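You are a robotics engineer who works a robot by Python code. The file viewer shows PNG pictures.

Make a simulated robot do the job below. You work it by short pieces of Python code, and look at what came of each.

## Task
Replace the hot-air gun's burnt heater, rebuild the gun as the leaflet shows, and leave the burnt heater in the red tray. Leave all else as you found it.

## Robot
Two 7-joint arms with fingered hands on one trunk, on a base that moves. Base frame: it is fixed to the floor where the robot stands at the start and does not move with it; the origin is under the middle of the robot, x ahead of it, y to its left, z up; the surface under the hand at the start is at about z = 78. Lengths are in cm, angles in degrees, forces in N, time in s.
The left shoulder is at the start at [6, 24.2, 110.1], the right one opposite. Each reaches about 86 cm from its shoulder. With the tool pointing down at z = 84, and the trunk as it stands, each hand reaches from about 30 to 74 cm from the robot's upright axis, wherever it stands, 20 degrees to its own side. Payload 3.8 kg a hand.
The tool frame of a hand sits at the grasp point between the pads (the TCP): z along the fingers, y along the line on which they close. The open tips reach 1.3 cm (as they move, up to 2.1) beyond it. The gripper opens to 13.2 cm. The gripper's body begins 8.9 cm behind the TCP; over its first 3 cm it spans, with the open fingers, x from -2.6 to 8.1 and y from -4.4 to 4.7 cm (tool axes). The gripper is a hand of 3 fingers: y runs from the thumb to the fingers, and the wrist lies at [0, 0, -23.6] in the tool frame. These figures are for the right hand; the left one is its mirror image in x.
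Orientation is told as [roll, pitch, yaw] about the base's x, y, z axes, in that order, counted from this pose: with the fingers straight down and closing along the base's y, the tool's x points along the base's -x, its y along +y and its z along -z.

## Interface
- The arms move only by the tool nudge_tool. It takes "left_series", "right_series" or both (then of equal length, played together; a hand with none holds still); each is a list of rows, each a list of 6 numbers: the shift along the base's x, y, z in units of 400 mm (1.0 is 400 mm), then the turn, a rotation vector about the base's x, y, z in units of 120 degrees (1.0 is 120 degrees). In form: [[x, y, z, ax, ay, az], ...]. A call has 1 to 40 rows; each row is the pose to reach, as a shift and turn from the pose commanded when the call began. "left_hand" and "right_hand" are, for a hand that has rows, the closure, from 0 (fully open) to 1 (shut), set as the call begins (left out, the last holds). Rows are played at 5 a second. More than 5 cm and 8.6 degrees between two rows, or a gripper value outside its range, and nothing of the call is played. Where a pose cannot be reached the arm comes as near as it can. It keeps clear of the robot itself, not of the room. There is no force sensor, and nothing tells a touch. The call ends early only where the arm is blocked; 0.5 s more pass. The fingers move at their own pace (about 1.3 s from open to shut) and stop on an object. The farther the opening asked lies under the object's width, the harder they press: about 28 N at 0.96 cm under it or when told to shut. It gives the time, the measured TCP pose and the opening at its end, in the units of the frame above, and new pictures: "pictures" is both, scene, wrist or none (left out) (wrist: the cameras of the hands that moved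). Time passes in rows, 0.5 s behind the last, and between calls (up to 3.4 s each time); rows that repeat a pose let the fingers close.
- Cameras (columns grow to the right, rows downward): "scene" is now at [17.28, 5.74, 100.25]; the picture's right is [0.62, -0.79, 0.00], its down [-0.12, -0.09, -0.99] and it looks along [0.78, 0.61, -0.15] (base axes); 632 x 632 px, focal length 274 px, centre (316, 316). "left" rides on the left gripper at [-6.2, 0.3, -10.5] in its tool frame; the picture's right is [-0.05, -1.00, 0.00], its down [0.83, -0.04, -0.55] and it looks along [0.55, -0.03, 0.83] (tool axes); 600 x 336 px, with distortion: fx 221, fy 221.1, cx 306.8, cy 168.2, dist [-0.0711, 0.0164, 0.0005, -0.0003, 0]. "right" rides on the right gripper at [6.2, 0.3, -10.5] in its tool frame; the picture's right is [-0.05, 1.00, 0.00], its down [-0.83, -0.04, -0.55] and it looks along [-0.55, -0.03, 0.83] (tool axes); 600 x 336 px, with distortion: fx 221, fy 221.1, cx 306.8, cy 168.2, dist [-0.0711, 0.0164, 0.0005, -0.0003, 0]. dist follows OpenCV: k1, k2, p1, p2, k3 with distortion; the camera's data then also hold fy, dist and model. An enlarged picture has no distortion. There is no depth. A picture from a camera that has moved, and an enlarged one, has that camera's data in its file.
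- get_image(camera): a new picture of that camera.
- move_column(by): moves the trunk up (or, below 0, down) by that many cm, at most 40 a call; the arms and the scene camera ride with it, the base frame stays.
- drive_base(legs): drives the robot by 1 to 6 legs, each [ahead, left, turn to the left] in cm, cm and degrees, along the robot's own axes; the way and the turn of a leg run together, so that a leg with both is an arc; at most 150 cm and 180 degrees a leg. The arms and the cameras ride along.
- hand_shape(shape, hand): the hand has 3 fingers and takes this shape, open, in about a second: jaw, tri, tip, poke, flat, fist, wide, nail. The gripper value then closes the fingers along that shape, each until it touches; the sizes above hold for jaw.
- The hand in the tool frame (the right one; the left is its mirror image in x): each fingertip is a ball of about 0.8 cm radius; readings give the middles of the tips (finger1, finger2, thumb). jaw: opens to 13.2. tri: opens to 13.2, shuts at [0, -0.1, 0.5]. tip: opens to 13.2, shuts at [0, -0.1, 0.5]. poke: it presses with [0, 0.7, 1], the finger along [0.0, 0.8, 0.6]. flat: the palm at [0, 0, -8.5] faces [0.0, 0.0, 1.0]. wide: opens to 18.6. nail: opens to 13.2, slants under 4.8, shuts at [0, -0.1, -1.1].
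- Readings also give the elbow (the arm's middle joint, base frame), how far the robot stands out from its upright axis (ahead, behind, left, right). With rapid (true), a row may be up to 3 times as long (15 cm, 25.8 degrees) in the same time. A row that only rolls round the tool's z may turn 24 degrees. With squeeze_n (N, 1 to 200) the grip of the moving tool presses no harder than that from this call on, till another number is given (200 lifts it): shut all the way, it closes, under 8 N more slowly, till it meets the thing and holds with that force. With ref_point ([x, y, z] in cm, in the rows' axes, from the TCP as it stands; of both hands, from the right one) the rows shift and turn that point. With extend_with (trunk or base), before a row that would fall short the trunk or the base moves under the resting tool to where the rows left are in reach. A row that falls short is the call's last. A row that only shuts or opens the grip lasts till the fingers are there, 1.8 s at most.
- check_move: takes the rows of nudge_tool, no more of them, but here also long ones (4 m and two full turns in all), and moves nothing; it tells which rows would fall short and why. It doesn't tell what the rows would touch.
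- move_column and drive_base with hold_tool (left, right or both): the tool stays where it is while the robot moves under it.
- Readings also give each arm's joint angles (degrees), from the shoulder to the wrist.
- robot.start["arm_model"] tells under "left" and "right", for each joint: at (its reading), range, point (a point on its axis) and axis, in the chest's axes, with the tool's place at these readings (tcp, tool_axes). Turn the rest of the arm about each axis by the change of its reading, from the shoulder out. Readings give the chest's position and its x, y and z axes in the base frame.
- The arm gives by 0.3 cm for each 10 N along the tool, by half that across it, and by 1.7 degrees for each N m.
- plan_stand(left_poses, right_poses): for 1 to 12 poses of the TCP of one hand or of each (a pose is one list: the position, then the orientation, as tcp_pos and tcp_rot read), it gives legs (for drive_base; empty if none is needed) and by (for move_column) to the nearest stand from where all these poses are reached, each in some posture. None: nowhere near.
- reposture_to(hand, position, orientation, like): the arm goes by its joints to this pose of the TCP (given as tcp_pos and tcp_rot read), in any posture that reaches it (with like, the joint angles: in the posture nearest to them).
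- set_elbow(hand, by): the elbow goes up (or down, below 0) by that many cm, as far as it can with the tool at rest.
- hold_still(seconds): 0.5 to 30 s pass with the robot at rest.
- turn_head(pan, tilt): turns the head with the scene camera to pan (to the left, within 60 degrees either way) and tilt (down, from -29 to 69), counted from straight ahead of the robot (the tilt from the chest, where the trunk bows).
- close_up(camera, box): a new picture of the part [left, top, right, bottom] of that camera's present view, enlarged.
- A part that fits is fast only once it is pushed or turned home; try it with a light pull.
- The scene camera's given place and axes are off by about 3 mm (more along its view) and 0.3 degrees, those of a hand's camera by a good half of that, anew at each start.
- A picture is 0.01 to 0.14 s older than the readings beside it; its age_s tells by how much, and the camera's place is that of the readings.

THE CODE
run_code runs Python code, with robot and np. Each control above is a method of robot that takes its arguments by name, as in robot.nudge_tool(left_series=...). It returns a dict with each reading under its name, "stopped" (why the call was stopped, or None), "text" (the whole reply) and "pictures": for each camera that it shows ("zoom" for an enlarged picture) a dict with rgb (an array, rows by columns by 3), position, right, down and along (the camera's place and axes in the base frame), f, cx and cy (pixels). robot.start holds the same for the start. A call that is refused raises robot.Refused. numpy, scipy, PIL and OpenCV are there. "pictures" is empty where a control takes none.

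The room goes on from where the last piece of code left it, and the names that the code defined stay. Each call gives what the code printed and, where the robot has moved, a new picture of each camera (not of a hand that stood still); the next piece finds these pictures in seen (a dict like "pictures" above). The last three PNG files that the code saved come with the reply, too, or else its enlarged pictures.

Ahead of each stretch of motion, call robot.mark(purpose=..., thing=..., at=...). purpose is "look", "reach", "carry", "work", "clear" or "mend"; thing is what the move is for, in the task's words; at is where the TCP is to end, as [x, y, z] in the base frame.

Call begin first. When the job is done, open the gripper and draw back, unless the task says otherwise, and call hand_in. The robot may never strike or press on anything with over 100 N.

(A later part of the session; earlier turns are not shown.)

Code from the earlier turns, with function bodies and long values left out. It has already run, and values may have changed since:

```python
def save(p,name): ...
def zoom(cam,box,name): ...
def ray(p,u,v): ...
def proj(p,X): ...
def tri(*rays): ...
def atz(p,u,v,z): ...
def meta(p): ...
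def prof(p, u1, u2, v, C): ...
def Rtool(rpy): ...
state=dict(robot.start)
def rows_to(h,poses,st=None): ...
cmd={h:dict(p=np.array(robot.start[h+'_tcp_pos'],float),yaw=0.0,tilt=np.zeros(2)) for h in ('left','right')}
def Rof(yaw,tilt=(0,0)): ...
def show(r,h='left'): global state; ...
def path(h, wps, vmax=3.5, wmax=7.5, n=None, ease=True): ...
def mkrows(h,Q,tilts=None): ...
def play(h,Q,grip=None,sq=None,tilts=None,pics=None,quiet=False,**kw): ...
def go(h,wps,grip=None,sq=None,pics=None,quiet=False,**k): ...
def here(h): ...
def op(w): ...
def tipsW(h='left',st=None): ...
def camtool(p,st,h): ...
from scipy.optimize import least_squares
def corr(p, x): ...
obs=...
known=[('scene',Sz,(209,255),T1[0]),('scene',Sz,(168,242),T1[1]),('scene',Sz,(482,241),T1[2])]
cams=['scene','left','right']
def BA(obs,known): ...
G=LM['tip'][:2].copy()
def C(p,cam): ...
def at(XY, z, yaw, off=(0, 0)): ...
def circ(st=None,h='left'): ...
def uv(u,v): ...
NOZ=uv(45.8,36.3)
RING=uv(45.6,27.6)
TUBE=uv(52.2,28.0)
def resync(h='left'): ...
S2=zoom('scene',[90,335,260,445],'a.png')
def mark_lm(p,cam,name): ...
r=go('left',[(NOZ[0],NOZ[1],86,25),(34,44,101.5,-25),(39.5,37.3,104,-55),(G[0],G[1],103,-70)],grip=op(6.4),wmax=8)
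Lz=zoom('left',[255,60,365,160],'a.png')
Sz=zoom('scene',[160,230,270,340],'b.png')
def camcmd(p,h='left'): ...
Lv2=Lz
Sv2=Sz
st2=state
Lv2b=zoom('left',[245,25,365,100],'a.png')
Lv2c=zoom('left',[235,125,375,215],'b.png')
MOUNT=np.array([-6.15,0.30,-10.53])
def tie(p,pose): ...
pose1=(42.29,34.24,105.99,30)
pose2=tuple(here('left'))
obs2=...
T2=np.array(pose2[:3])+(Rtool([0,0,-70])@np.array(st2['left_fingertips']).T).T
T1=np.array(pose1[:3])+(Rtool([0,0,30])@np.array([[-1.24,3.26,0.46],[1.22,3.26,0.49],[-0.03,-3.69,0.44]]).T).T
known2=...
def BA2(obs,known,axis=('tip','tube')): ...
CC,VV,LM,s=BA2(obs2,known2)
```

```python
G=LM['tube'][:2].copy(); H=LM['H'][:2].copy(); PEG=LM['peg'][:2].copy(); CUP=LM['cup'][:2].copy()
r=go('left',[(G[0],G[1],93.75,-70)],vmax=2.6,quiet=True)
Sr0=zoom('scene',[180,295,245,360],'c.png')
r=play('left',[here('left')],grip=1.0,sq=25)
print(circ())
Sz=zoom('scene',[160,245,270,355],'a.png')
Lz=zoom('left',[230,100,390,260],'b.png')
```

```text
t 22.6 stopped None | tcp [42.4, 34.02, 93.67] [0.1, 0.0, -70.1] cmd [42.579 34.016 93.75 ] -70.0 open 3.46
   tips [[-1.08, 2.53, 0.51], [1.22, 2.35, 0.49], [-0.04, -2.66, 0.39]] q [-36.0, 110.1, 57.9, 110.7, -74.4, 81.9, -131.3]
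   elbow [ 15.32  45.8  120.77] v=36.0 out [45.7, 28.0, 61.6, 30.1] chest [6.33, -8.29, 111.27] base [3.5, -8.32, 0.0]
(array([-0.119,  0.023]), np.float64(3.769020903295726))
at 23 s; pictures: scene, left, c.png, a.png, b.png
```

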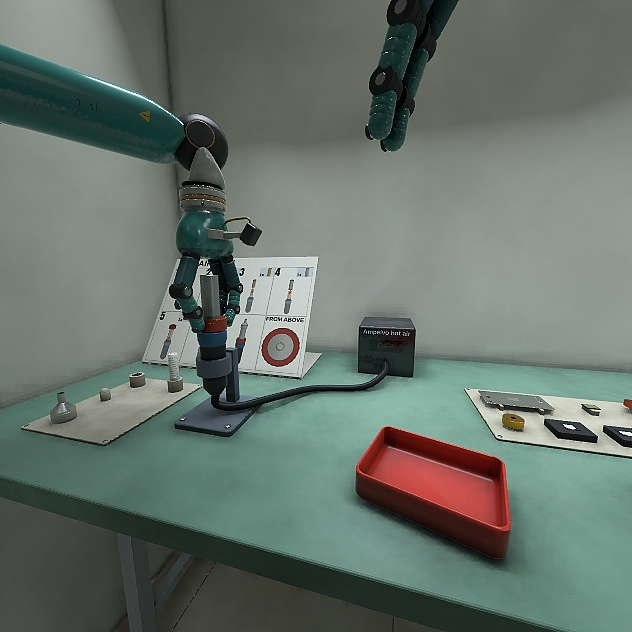

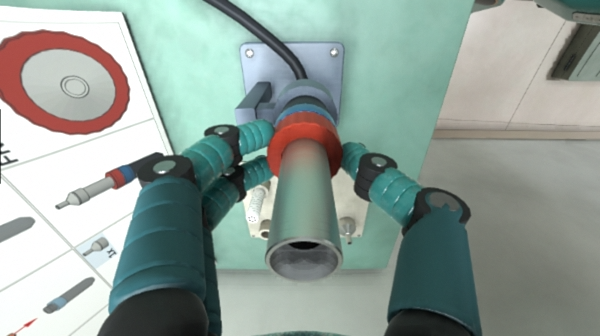

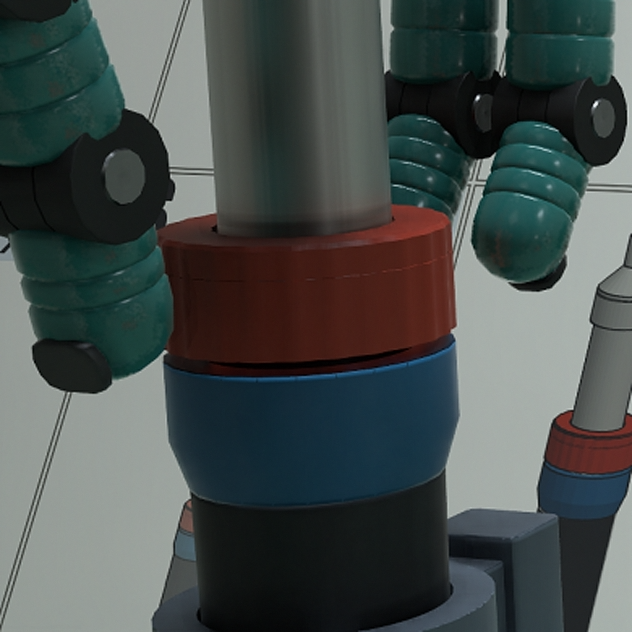

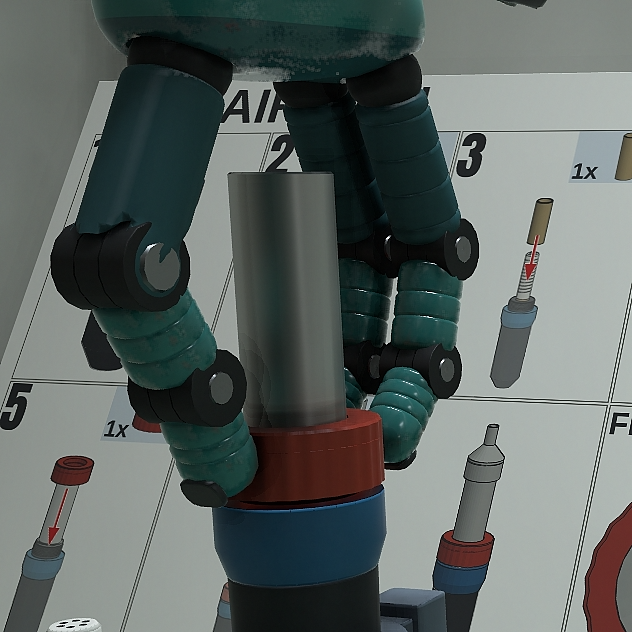

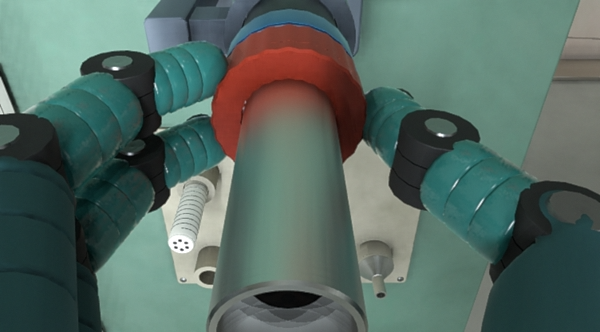

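```python
robot.mark(purpose='work',thing='red ring: unscrew it',at=[G[0],G[1],93.9])
x,y,z,w=here('left')
r=play('left',[(x,y,z,w+d) for d in (4,12,24,40,57,70)])
print(circ())
Sr1=zoom('scene',[180,295,245,360],'c.png')
Lz=zoom('left',[230,100,390,260],'b.png')
```

```text
t 24.3 stopped None | tcp [42.45, 34.02, 93.73] [-0.1, -0.1, 0.1] cmd [42.579 34.016 93.75 ] 0.0 open 3.43
   tips [[-1.24, 2.4, 0.5], [1.22, 2.35, 0.49], [-0.04, -2.66, 0.39]] q [-32.5, 110.2, 54.4, 110.9, -74.2, 82.0, -60.9]
   elbow [ 15.32  45.95 120.81] v=36.1 out [47.8, 28.0, 61.6, 30.1] chest [6.33, -8.29, 111.27] base [3.5, -8.32, 0.0]
(array([-0.058,  0.008]), np.float64(3.736118274283967))
at 24 s; pictures: scene, left, c.png, b.png
```

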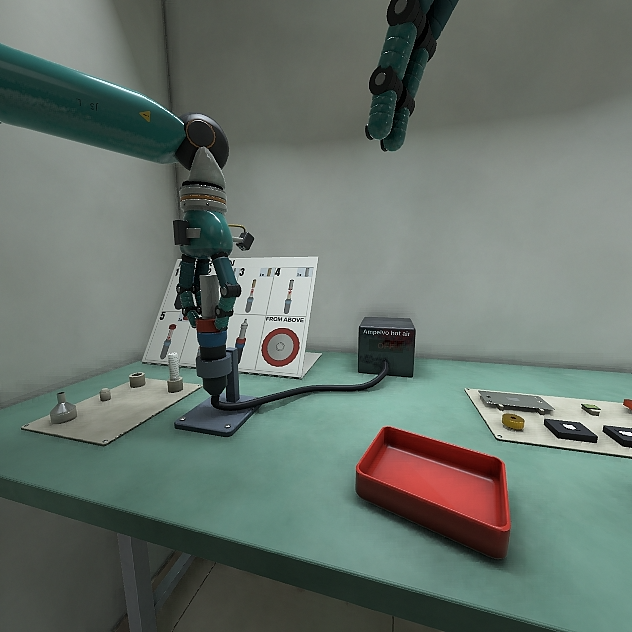

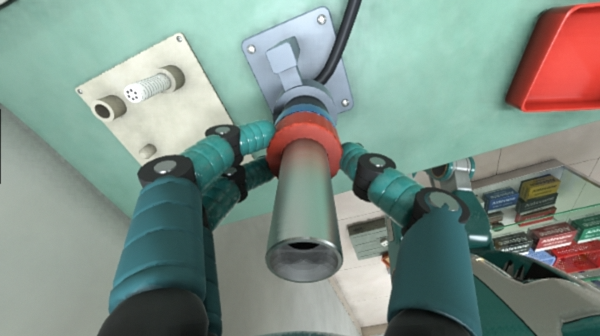

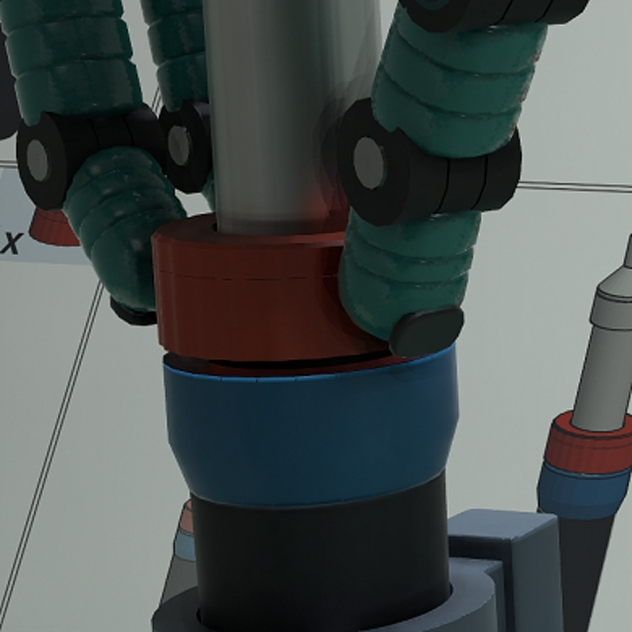

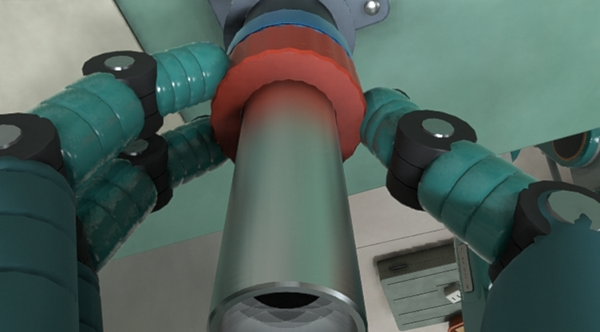

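```python
def turn(h,dyaw,dz=0,step=22,**k):
    x,y,z,w=here(h); N=int(np.ceil(abs(dyaw)/step+1.0))
    v=np.ones(N); v[0]=0.5; v[-1]=0.5; t=np.cumsum(v)/v.sum()
    return play(h,[(x,y,z+dz*a,w+dyaw*a) for a in t],**k)
try:
    r=turn('left',215,0.16)
except robot.Refused as e:
    print('refused',e); r=turn('left',215,0)
print(circ())
Sr2=zoom('scene',[180,295,245,360],'c.png')
Lz=zoom('left',[230,100,390,260],'b.png')
```

```text
t 26.9 stopped None | tcp [42.57, 34.01, 93.88] [0.0, 0.1, -144.6] cmd [42.579 34.016 93.91 ] 215.0 open 3.42
   tips [[-1.24, 2.4, 0.5], [1.23, 2.31, 0.41], [-0.04, -2.66, 0.39]] q [-22.9, 110.3, 45.2, 111.1, -73.9, 82.1, 154.2]
   elbow [ 15.32  45.95 120.81] v=36.1 out [45.0, 28.0, 61.7, 30.0] chest [6.34, -8.24, 111.27] base [3.5, -8.32, 0.0]
(array([-0.091,  0.   ]), np.float64(3.72145975991006))
at 27 s; pictures: scene, left, c.png, b.png
```

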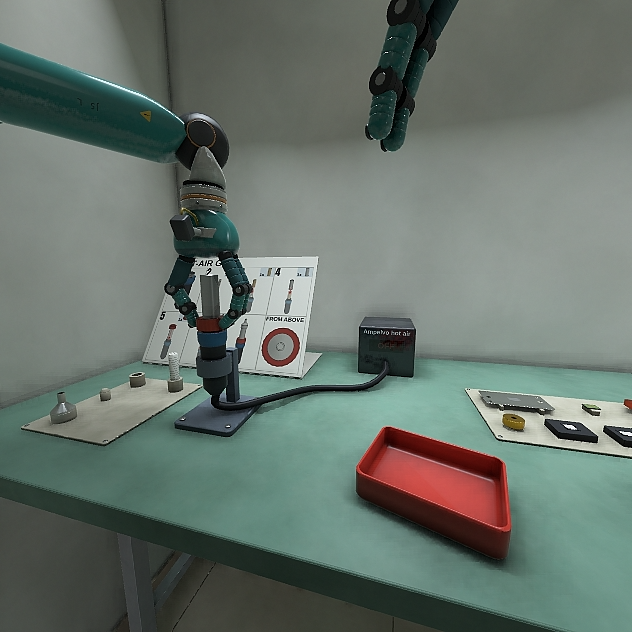

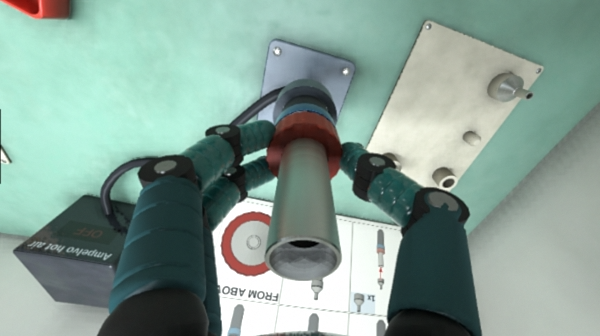

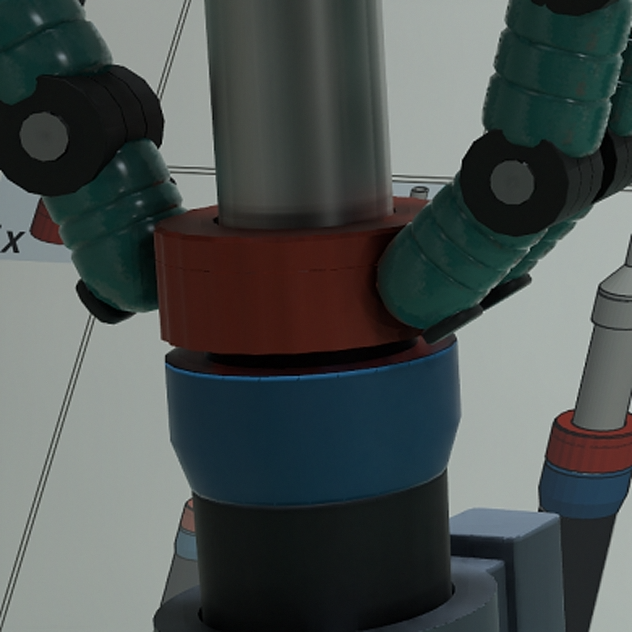

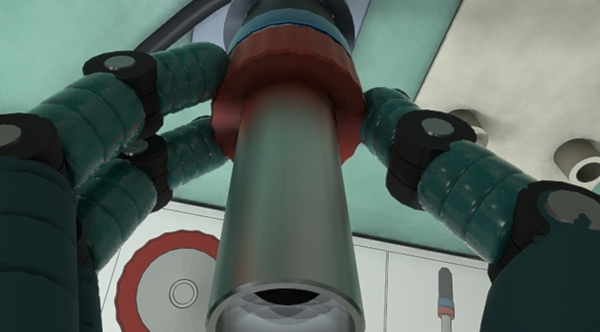

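```python
def ringedge(p,cols=(255,300)):
    # row of the ring's lower front edge and its height
    im=p['rgb'].astype(float)[:,cols[0]:cols[1]].mean(1)
    red=im[:,0]-0.5*(im[:,1]+im[:,2])
    blue=np.where(im[:,2]-im[:,0]>25)[0]; b0=blue[blue>330][0]
    g=np.diff(im[:b0,0]); idx=[i for i in range(20,b0-3) if red[i-4]>18 and red[i-15]>18 and g[i]<-3]
    idx=[i for i in idx if red[i+4]<red[i-4]*0.75 or im[i+4,0]<im[i-4,0]*0.7]
    i=max(idx,key=lambda i:-g[i]); w=np.clip(-g[i-2:i+3],0,None); v=(w*np.arange(i-2,i+3)).sum()/w.sum()+0.5
    o,d=ray(C(p,'scene'),np.mean(cols),v); 
    a=d[:2]@d[:2]; b=2*d[:2]@(o[:2]-G); c=(o[:2]-G)@(o[:2]-G)-2.1**2; t=(-b-np.sqrt(b*b-4*a*c))/(2*a)
    return round(v,1),round(o[2]+t*d[2],3)
print([ringedge(p_) for p_ in (Sr0,Sr1,Sr2)])
def stroke_rows(h,dyaw,dz,hold,step=22):
    x,y,z,w=here(h); N=int(np.ceil(abs(dyaw)/step+1.0))
    v=np.ones(N); v[0]=0.5; v[-1]=0.5; t=np.cumsum(v)/v.sum()
    return [(x,y,z,w)]*hold+[(x,y,z+dz*a,w+dyaw*a) for a in t]
total=285
r=play('left',stroke_rows('left',-310,0,2),grip=op(5.3),quiet=True)
r=play('left',stroke_rows('left',310,0.17+0.2,3),grip=1.0); total+=310
Sr3=zoom('scene',[180,295,245,360],'c.png'); print(total,ringedge(Sr3),circ())
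```

```text
[(np.float64(362.2), np.float64(92.22)), (np.float64(360.2), np.float64(92.251)), (np.float64(353.6), np.float64(92.339))]
t 36.8 stopped None | tcp [42.45, 34.1, 94.01] [0.4, -0.4, -144.6] cmd [42.579 34.016 94.28 ] 215.0 open 3.4
   tips [[-1.17, 2.42, 0.56], [1.11, 2.4, 0.48], [-0.07, -2.6, 0.46]] q [-2.3, 109.3, 25.8, 112.0, -73.0, 83.2, 154.1]
   elbow [ 15.3   46.14 120.38] v=36.3 out [44.9, 28.0, 61.9, 30.0] chest [6.32, -8.3, 111.07] base [3.5, -8.32, 0.0]
595 (np.float64(344.4), np.float64(92.472)) (array([-0.051,  0.035]), np.float64(3.6695738970250598))
at 37 s; pictures: scene, c.png
```

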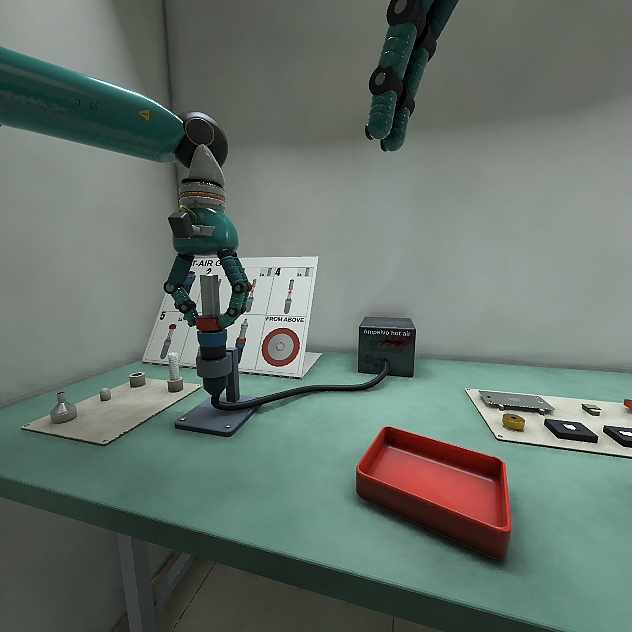

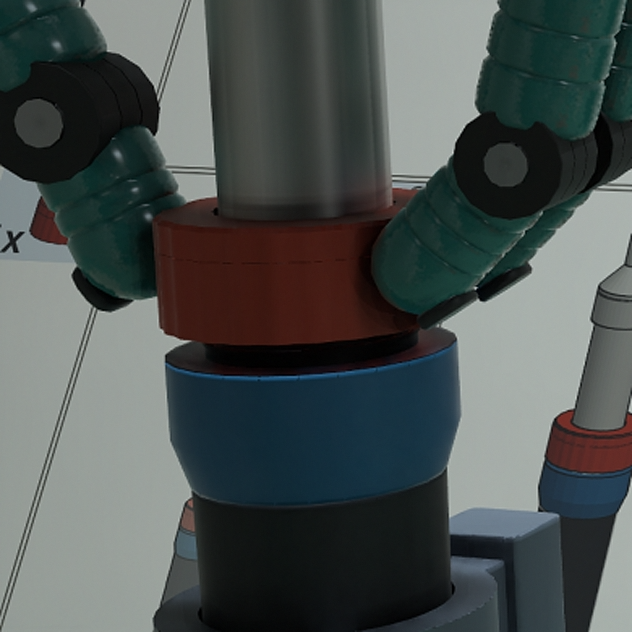

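```python
zb=92.472
def unscrew_stroke():
    global total,zb,Sr3
    r=play('left',stroke_rows('left',-310,zb+1.53-cmd['left']['p'][2],2),grip=op(5.3),quiet=True)
    if r['stopped']: return True
    r=play('left',stroke_rows('left',310,0.13+0.2,3),grip=1.0); total+=310
    Sr3=zoom('scene',[180,295,245,360],'c.png'); v,z=ringedge(Sr3); print(total,v,z,'rise',round(z-zb,3))
    d=z-zb; zb=z
    return r['stopped'] or not (0.08<d<0.2)
for k in range(2):
    if unscrew_stroke(): break
```

```text
t 46.6 stopped None | tcp [42.44, 34.07, 94.06] [-0.3, -0.3, -144.9] cmd [42.579 34.016 94.332] 215.0 open 3.34
   tips [[-1.11, 2.46, 0.51], [1.16, 2.43, 0.47], [0.03, -2.53, 0.43]] q [9.2, 109.2, 14.7, 112.9, -73.3, 83.9, 154.4]
   elbow [ 15.28  45.99 120.1 ] v=36.2 out [45.0, 28.0, 61.9, 30.1] chest [6.44, -8.24, 111.32] base [3.5, -8.32, 0.0]
905 335.8 92.603 rise 0.131
t 56.2 stopped None | tcp [42.52, 34.01, 94.36] [-0.2, 0.0, -144.9] cmd [42.579 34.016 94.463] 215.0 open 3.42
   tips [[-1.24, 2.48, 0.49], [1.27, 2.38, 0.52], [0.0, -2.58, 0.45]] q [9.2, 109.0, 15.4, 112.8, -73.3, 84.3, 154.4]
   elbow [ 15.13  46.03 119.94] v=36.2 out [44.9, 28.0, 61.9, 30.1] chest [6.44, -8.28, 111.32] base [3.5, -8.32, 0.0]
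1215 313.5 92.929 rise 0.326
at 56 s; pictures: scene, left, c.png
```

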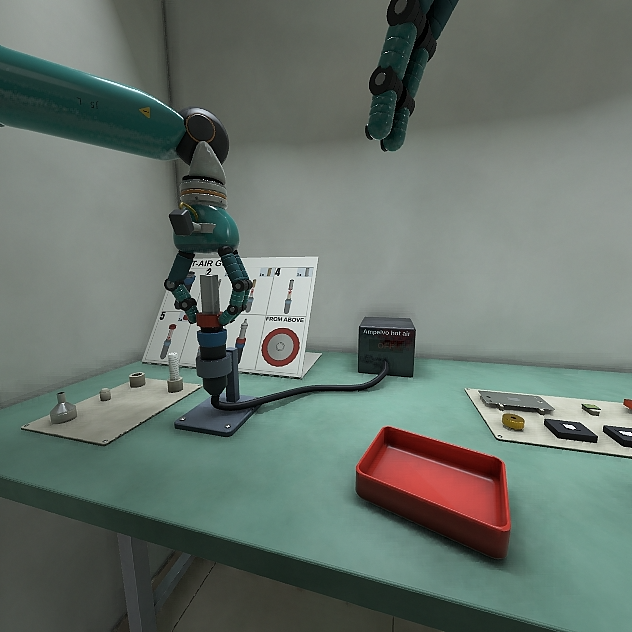

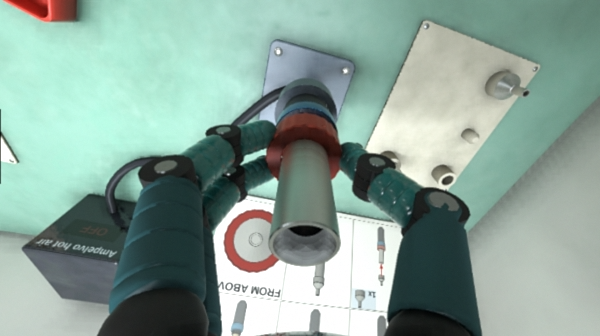

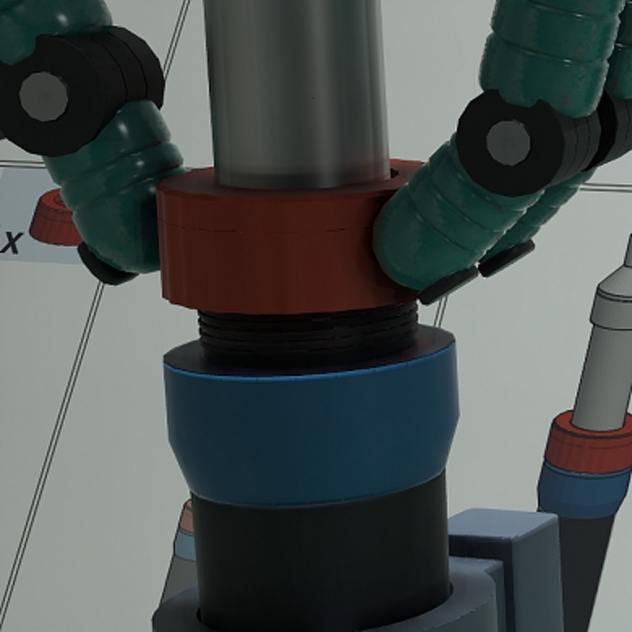

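```python
robot.mark(purpose='carry',thing='red ring up off the tube, to the mat',at=[RING[0],RING[1],79.95])
a=at(G,0,215,(0,0.06))
r=play('left',[(a[0],a[1],z,215) for z in (94.7,95.3,96.2,97.2,98.0,98.5)])
Sz=zoom('scene',[160,245,270,355],'a.png')
Lz=zoom('left',[250,110,360,230],'b.png')
print(prof(C(Sz,'scene'),228,334,173,G))
```

```text
t 57.7 stopped None | tcp [42.76, 34.06, 98.62] [0.1, -0.1, -145.1] cmd [42.545 34.065 98.5  ] 215.0 open 3.42
   tips [[-1.24, 2.48, 0.49], [1.27, 2.38, 0.52], [0.0, -2.58, 0.45]] q [12.4, 109.0, 19.2, 110.3, -70.7, 91.3, 153.9]
   elbow [ 15.08  45.98 120.45] v=36.2 out [45.0, 28.0, 61.7, 30.1] chest [6.44, -8.27, 111.31] base [3.5, -8.32, 0.0]
dia 2.49 off 0.01 z 100.19
at 58 s; pictures: scene, left, a.png, b.png
```

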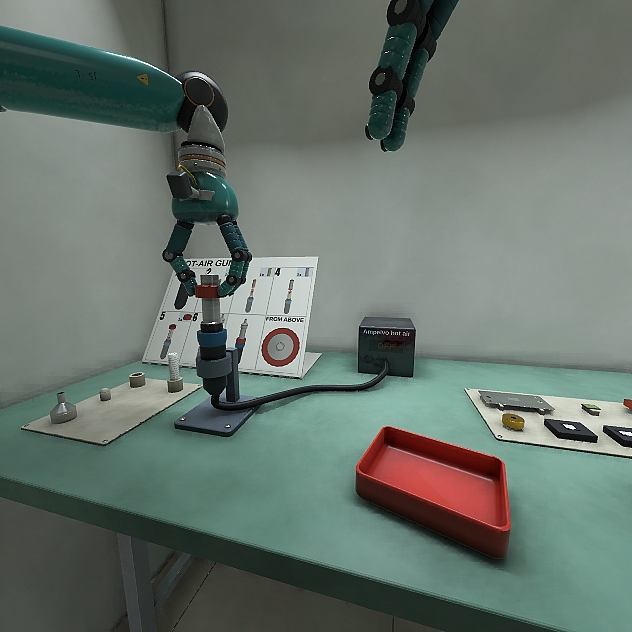

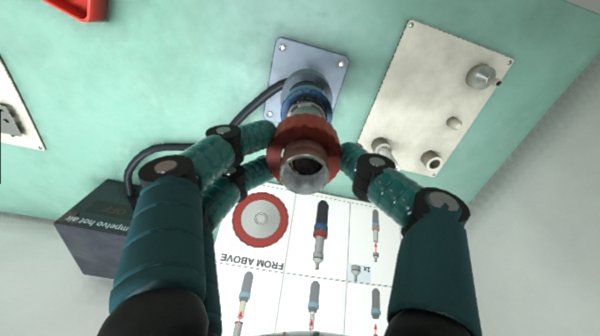

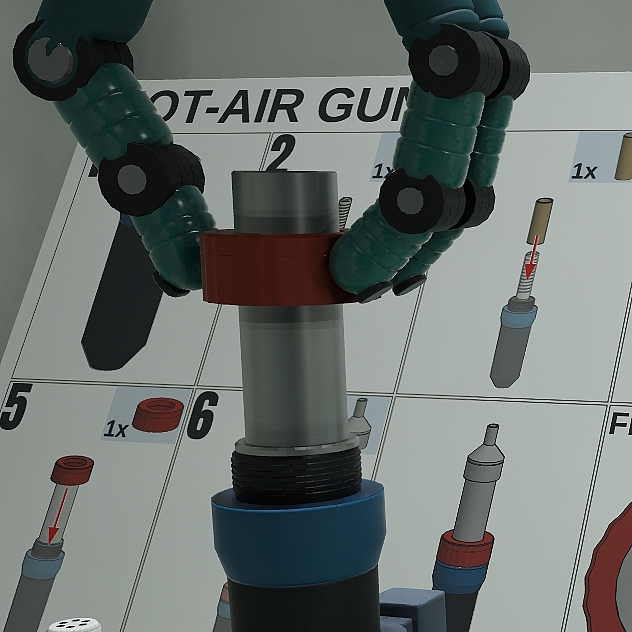

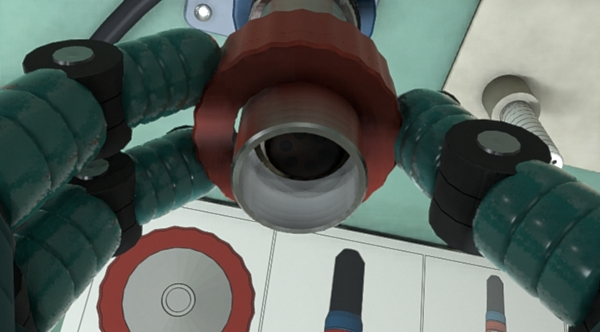

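```python
a=at(G,0,215,(0,0.16))
Q1=np.array([(a[0],a[1],z,215) for z in (99.0,99.9,101.0,102.2)])
sv=cmd['left']['p'].copy(); cmd['left']['p']=Q1[-1,:3].copy()
Q2=path('left',[(41.6,34.8,103.2,215),(36,39.3,101.5,213),(31.5,42.9,90,207),(RING[0],RING[1],83,205),(RING[0],RING[1],80.6,205)],vmax=3)
cmd['left']['p']=sv
Q=np.vstack([Q1,Q2,[(RING[0],RING[1],80.2,205),(RING[0],RING[1],80.0,205)]])
r=play('left',Q)
Sz=zoom('scene',[60,370,150,460],'a.png')
Lz=zoom('left',[230,90,390,200],'b.png')
St=zoom('scene',[175,265,250,340],'c.png')
```

```text
t 61.8 stopped None | tcp [30.94, 43.47, 79.87] [-0.2, -0.2, -155.1] cmd [30.904 43.44  80.   ] 205.0 open 3.44
   tips [[-1.16, 2.3, 0.38], [1.2, 2.31, 0.55], [0.0, -2.58, 0.45]] q [-25.5, 77.2, 36.7, 118.4, -98.9, 83.4, 128.9]
   elbow [  1.91  47.57 107.56] v=42.9 out [45.0, 28.0, 62.2, 30.1] chest [6.53, -8.28, 110.88] base [3.5, -8.32, 0.0]
at 62 s; pictures: scene, left, a.png, b.png, c.png
```

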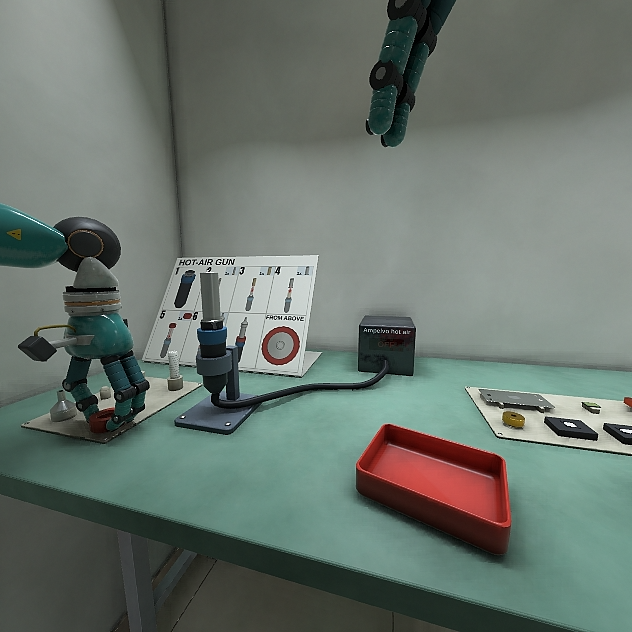

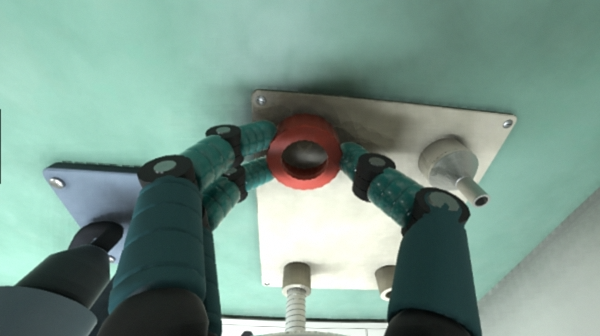

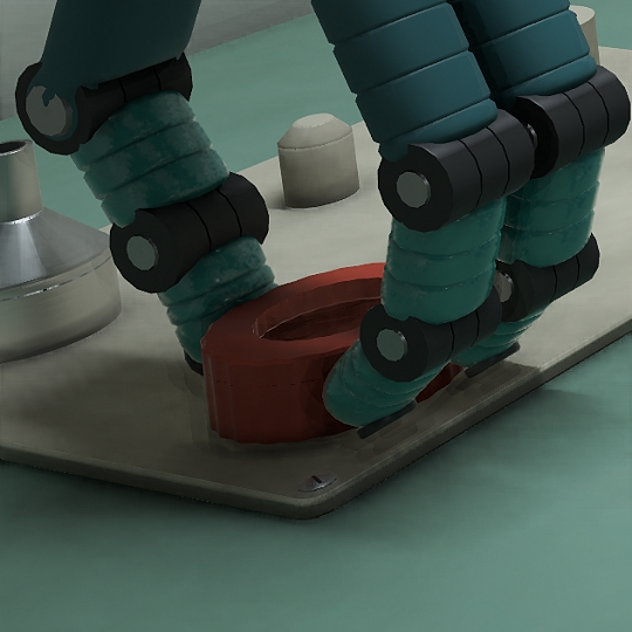

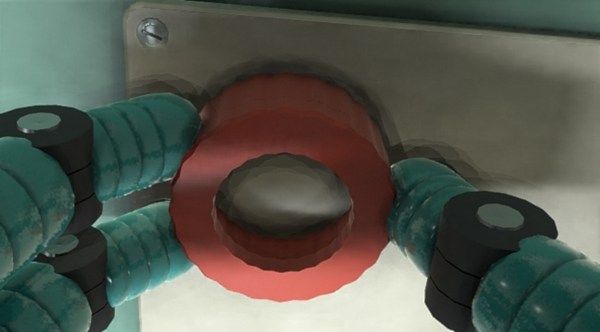

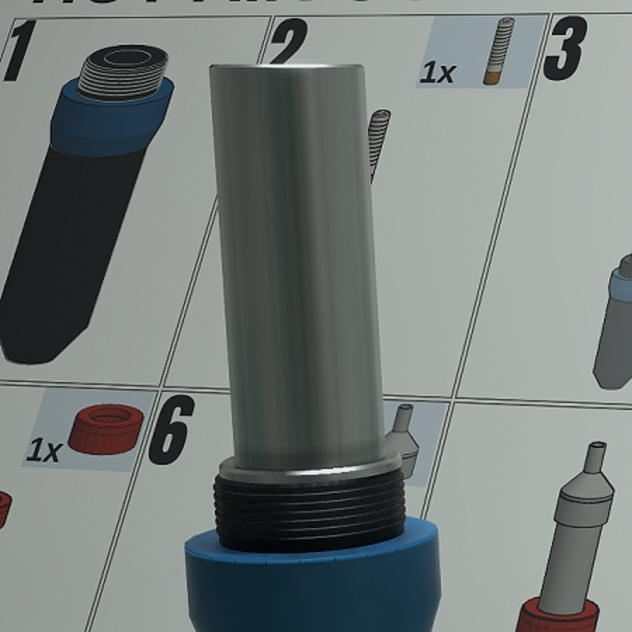

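```python
def LC(p,pose=None): return C(tie(p,pose or here('left')),'left')
def totool(X,pose=None):
    pose=pose or here('left'); return Rtool([0,0,pose[3]]).T@(np.array(X)-np.array(pose[:3]))
def fitcirc(p,pts,z):
    P=np.array([atz(p,u,v,z)[:2] for u,v in pts]); A=np.c_[2*P,np.ones(len(P))]; s_=np.linalg.lstsq(A,(P**2).sum(1),rcond=None)[0]
    c=s_[:2]; return c,2*np.sqrt(s_[2]+c@c)
c,d=fitcirc(LC(Lz),[(214,208),(353,212),(284,153),(284,271)],80.15); print('ring hole',c,d,totool([*c,80.15]))
for n,a in dict(top=(209,364,67),low=(232,385,455),flange=(218,401,465),stubtop=(214,405,484),bluetop=(185,440,535)).items(): print(n,prof(C(St,'scene'),*a,G))
robot.mark(purpose='clear',thing='red ring',at=[RING[0],RING[1],80.0])
RING_pose=here('left')
x,y,z,w=here('left')
r=play('left',[(x,y,z,w)],grip=op(5.3),quiet=True)
Lring=zoom('left',[230,90,390,200],'b.png')
robot.mark(purpose='reach',thing='steel tube',at=[G[0],G[1],97.3])
r=go('left',[(x,y,85,205),(34.5,40.5,100,205),(39.5,36.5,103.3,205),(G[0],G[1],102.6,205)],grip=op(4.6))
Lz=zoom('left',[260,85,350,165],'a.png')
print(proj(LC(Lz),[G[0],G[1],100.2]))
```

```text
ring hole [31.05  43.477] 2.6038428101933704 [ 0.148  0.029 -0.15 ]
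top dia 2.48 off 0.01 z 100.18
low dia 2.51 off -0.01 z 93.45
flange dia 3.00 off 0.00 z 93.27
stubtop dia 3.14 off -0.02 z 92.93
bluetop dia 4.20 off 0.00 z 92.03
t 65.8 stopped None | tcp [42.6, 34.08, 102.5] [-0.1, -0.2, -155.0] cmd [ 42.579  34.016 102.6  ] 205.0 open 4.56
   tips [[-1.23, 3.19, 0.54], [1.15, 2.99, 0.47], [-0.02, -3.11, 0.4]] q [-24.5, 111.1, 60.6, 105.1, -68.8, 96.5, 143.1]
   elbow [ 15.35  45.26 121.85] v=35.5 out [44.9, 28.0, 61.1, 30.1] chest [6.38, -8.38, 111.3] base [3.5, -8.32, 0.0]
[301.599 223.928]
at 66 s; pictures: scene, left, b.png, a.png
```

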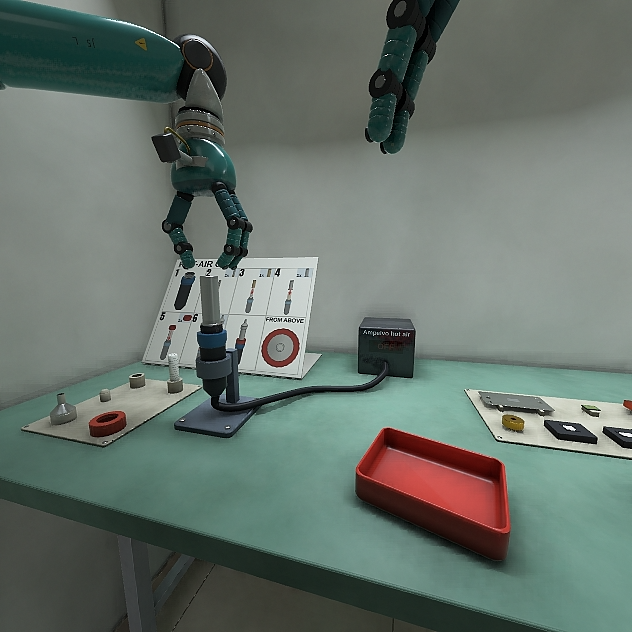

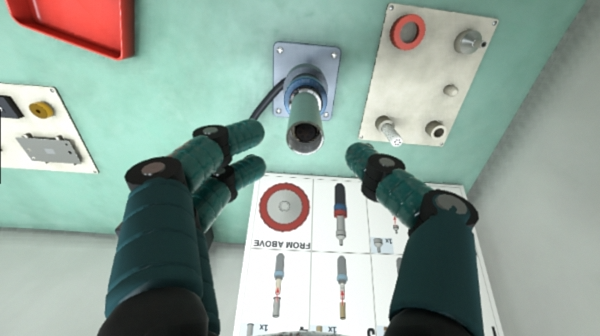

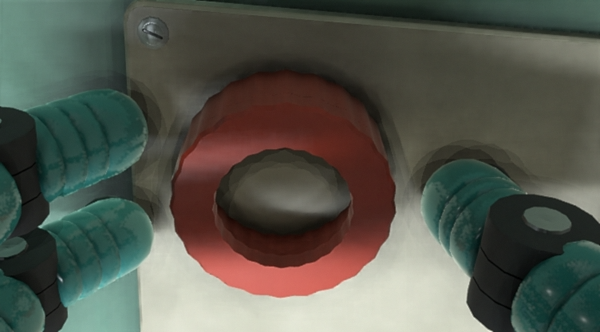

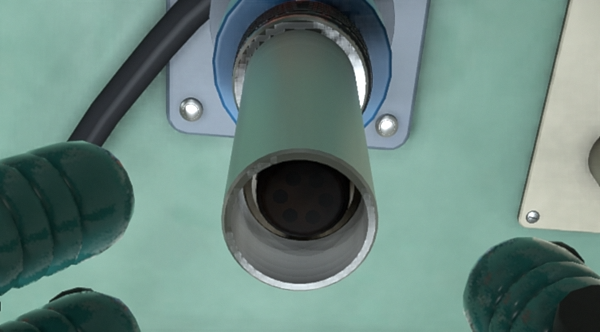

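```python
MATZ=78.36
r=go('left',[at(G,97.3,205,(0.03,0.13))],vmax=2.2,quiet=True)
r=play('left',[here('left')],grip=1.0,sq=15)
print(circ())
TUBE_grip=here('left')
Ltube0=zoom('left',[250,80,360,200],'b.png')
robot.mark(purpose='carry',thing='steel tube up off the sleeve, to the mat',at=[TUBE[0],TUBE[1],82.5])
x,y,z,w=here('left')
r=play('left',[(x,y,z+d,w) for d in (0.3,0.9,1.7,2.6,3.2)])
Sz=zoom('scene',[165,240,265,340],'a.png')
Lz=zoom('left',[250,80,360,200],'c.png')
```

```text
t 69.0 stopped None | tcp [42.42, 34.22, 97.29] [-0.1, -0.1, -155.1] cmd [42.497 34.121 97.3  ] 205.0 open 1.68
   tips [[-1.22, 1.54, 0.42], [1.19, 1.53, 0.45], [-0.03, -1.6, 0.26]] q [-27.6, 109.7, 55.4, 109.0, -72.1, 88.2, 143.2]
   elbow [ 15.    45.8  120.82] v=36.1 out [44.9, 28.0, 61.5, 30.1] chest [6.37, -8.38, 111.3] base [3.5, -8.32, 0.0]
(array([-0.021,  0.199]), np.float64(1.9982048273540536))
t 70.4 stopped None | tcp [42.46, 34.18, 100.48] [0.0, 0.0, -155.0] cmd [ 42.497  34.121 100.5  ] 205.0 open 1.7
   tips [[-1.22, 1.54, 0.42], [1.19, 1.53, 0.45], [-0.03, -1.62, 0.43]] q [-24.4, 110.0, 57.6, 107.0, -70.2, 93.5, 143.1]
   elbow [ 15.29  45.53 121.42] v=35.7 out [44.9, 28.0, 61.4, 30.1] chest [6.37, -8.38, 111.3] base [3.5, -8.32, 0.0]
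at 70 s; pictures: scene, left, b.png, a.png, c.png
```

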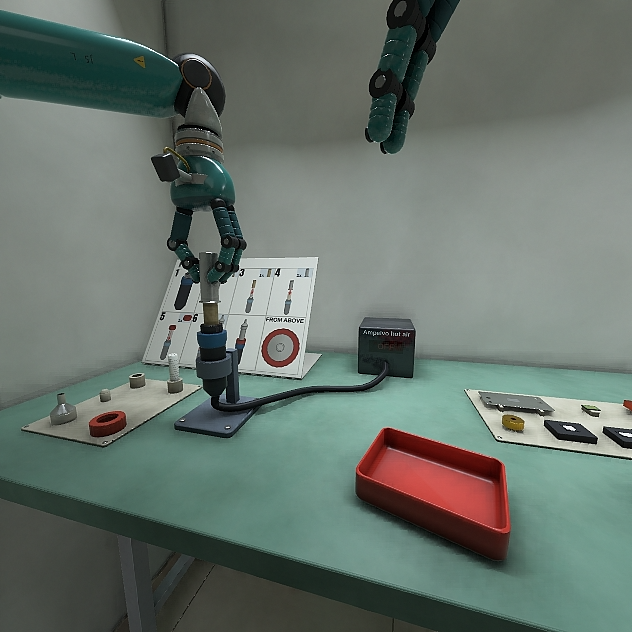

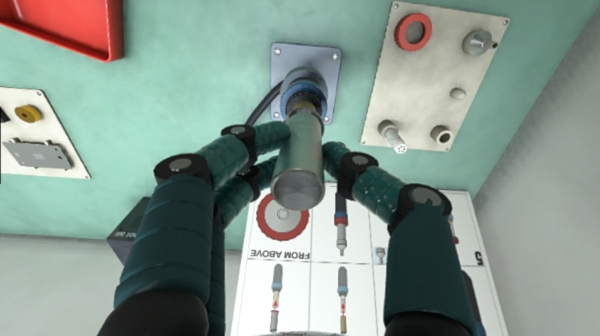

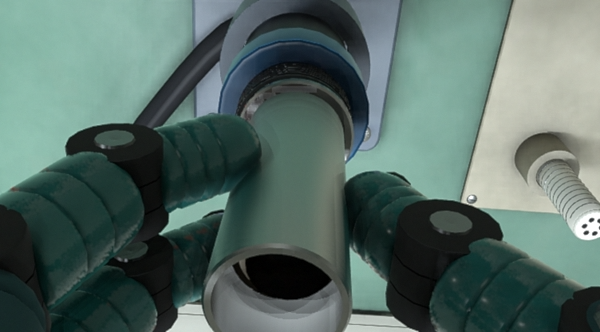

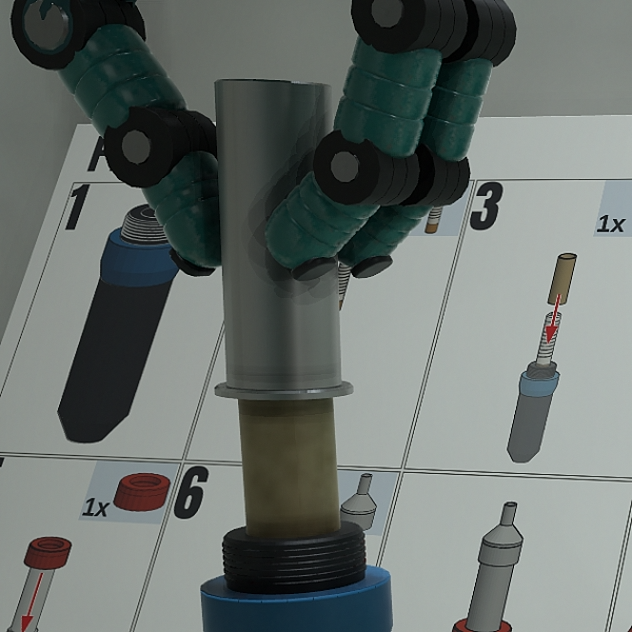

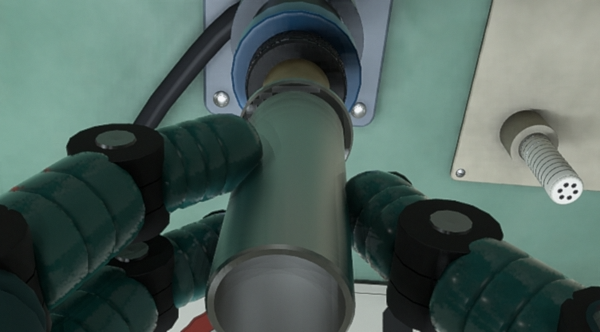

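```python
print('flange',prof(C(Sz,'scene'),215,353,389,G),'top',prof(C(Sz,'scene'),215,330,82,G),'sleeve',prof(C(Sz,'scene'),244,340,525,G),'stub',prof(C(Sz,'scene'),222,364,534,G))
x,y,z,w=here('left')
def chain(h,*parts,**k):
    # parts: arrays of explicit rows, or lists tagged ('path',wps)
    sv=dict(cmd[h]); out=[]
    for pt in parts:
        Q=path(h,pt[1],**k) if isinstance(pt,tuple) and pt[0]=='path' else np.array(pt,float)
        out.append(Q); cmd[h]=dict(cmd[h],p=Q[-1,:3].copy(),yaw=float(Q[-1,3]))
    cmd[h]=sv; return np.vstack(out)
Q=chain('left',[(x,y,zz,w) for zz in (101,102,103.2,104.4)],('path',[(42.1,35,105.2,205),(39,41.5,103,205),(TUBE[0],TUBE[1]-0.3,93,205),(TUBE[0],TUBE[1],86,205),(TUBE[0],TUBE[1],82.9,205)]),vmax=3)
r=play('left',Q)
Sz=zoom('scene',[95,335,195,435],'a.png')
Lz=zoom('left',[250,80,360,200],'b.png')
St=zoom('scene',[175,270,250,345],'c.png')
```

```text
flange dia 2.98 off -0.03 z 96.54 top dia 2.43 off 0.11 z 103.49 sleeve dia 2.10 off -0.04 z 93.33 stub dia 3.11 off -0.02 z 93.12
t 74.2 stopped None | tcp [36.74, 46.49, 82.86] [-0.1, -0.1, -155.0] cmd [36.804 46.427 82.9  ] 205.0 open 1.71
   tips [[-1.22, 1.54, 0.42], [1.19, 1.53, 0.45], [-0.03, -1.62, 0.43]] q [-28.6, 94.1, 34.8, 104.3, -86.2, 73.9, 124.2]
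   elbow [  7.99  47.8  114.62] v=40.7 out [44.9, 28.0, 62.7, 30.1] chest [6.37, -8.37, 111.31] base [3.5, -8.32, 0.0]
at 74 s; pictures: scene, left, a.png, b.png, c.png
```

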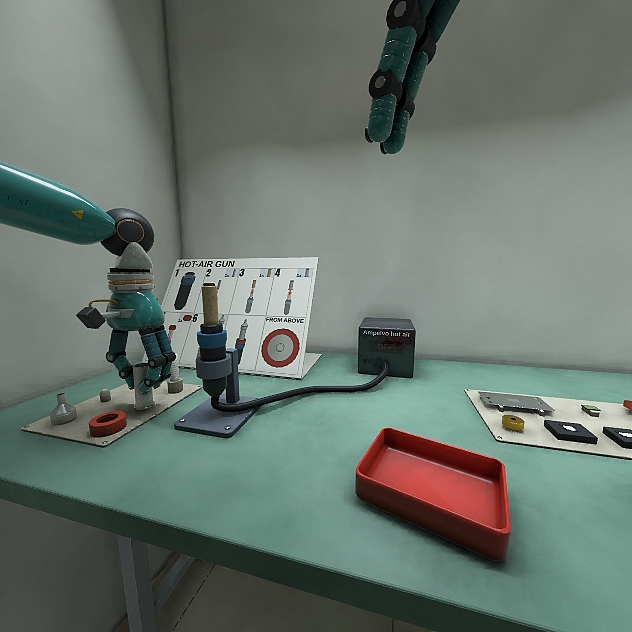

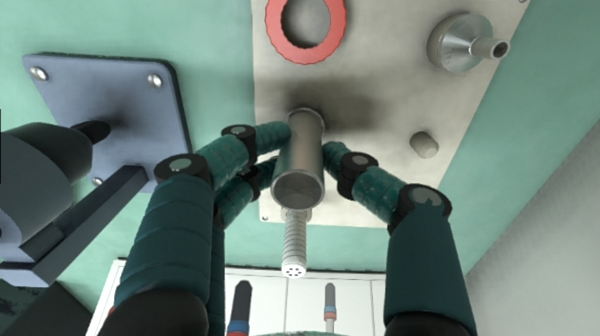

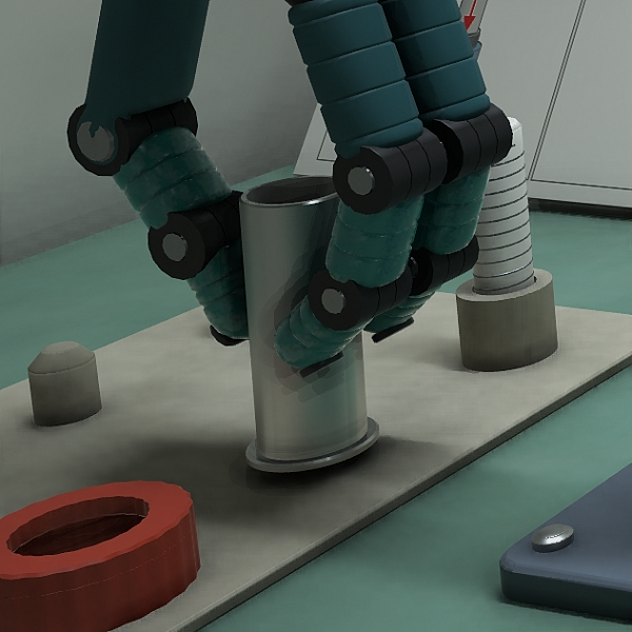

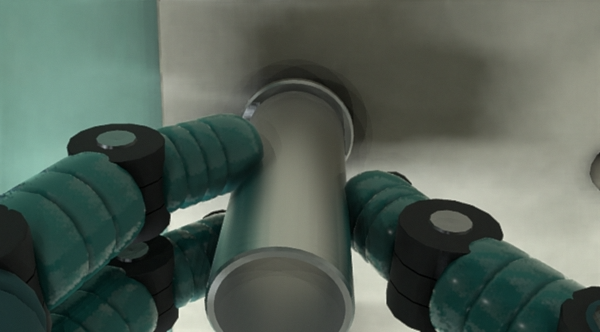

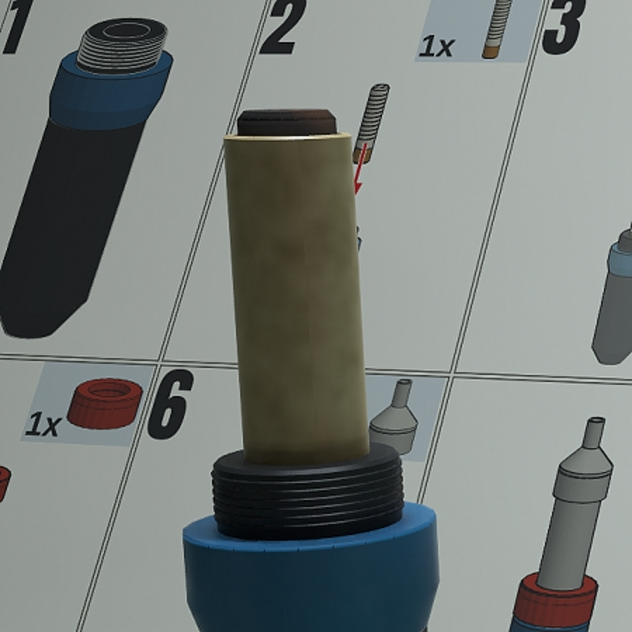

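```python
for n,a in dict(heatertop=(237,336,113),sleevetop=(223,351,137),sleevebot=(244,370,450),stubtop=(212,401,458)).items(): print(n,prof(C(St,'scene'),*a,G))
St_burnt=St
x,y,z,w=here('left')
r=play('left',[(x,y,82.6,w),(x,y,82.42,w)],quiet=True)
TUBE_pose=here('left')
robot.mark(purpose='clear',thing='steel tube',at=[x,y,82.42])
r=play('left',[here('left')],grip=op(4.4),quiet=True)
Ltube=zoom('left',[250,80,360,220],'b.png')
robot.mark(purpose='reach',thing='mica sleeve',at=[G[0],G[1],97.2])
r=go('left',[(x,y,88,205),(38,44,98,205),(41,37.3,102.5,205),(G[0],G[1],101.8,205)],grip=op(4.2))
Lz=zoom('left',[260,85,350,165],'a.png')
print(proj(LC(Lz),[G[0],G[1],99.2]))
```

```text
heatertop dia 1.59 off -0.03 z 99.19
sleevetop dia 2.06 off -0.04 z 98.78
sleevebot dia 2.07 off -0.02 z 93.30
stubtop dia 3.10 off -0.02 z 93.16
t 78.8 stopped None | tcp [42.71, 34.09, 101.89] [-0.1, -0.1, -154.9] cmd [ 42.579  34.016 101.8  ] 205.0 open 4.21
   tips [[-1.16, 2.88, 0.53], [1.2, 2.89, 0.51], [-0.01, -2.98, 0.4]] q [-21.1, 110.8, 56.2, 105.9, -69.1, 95.4, 143.1]
   elbow [ 15.5   45.63 121.62] v=35.7 out [44.9, 28.0, 61.2, 30.1] chest [6.37, -8.38, 111.31] base [3.5, -8.32, 0.0]
[303.393 216.13 ]
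at 79 s; pictures: scene, left, b.png, a.png
```

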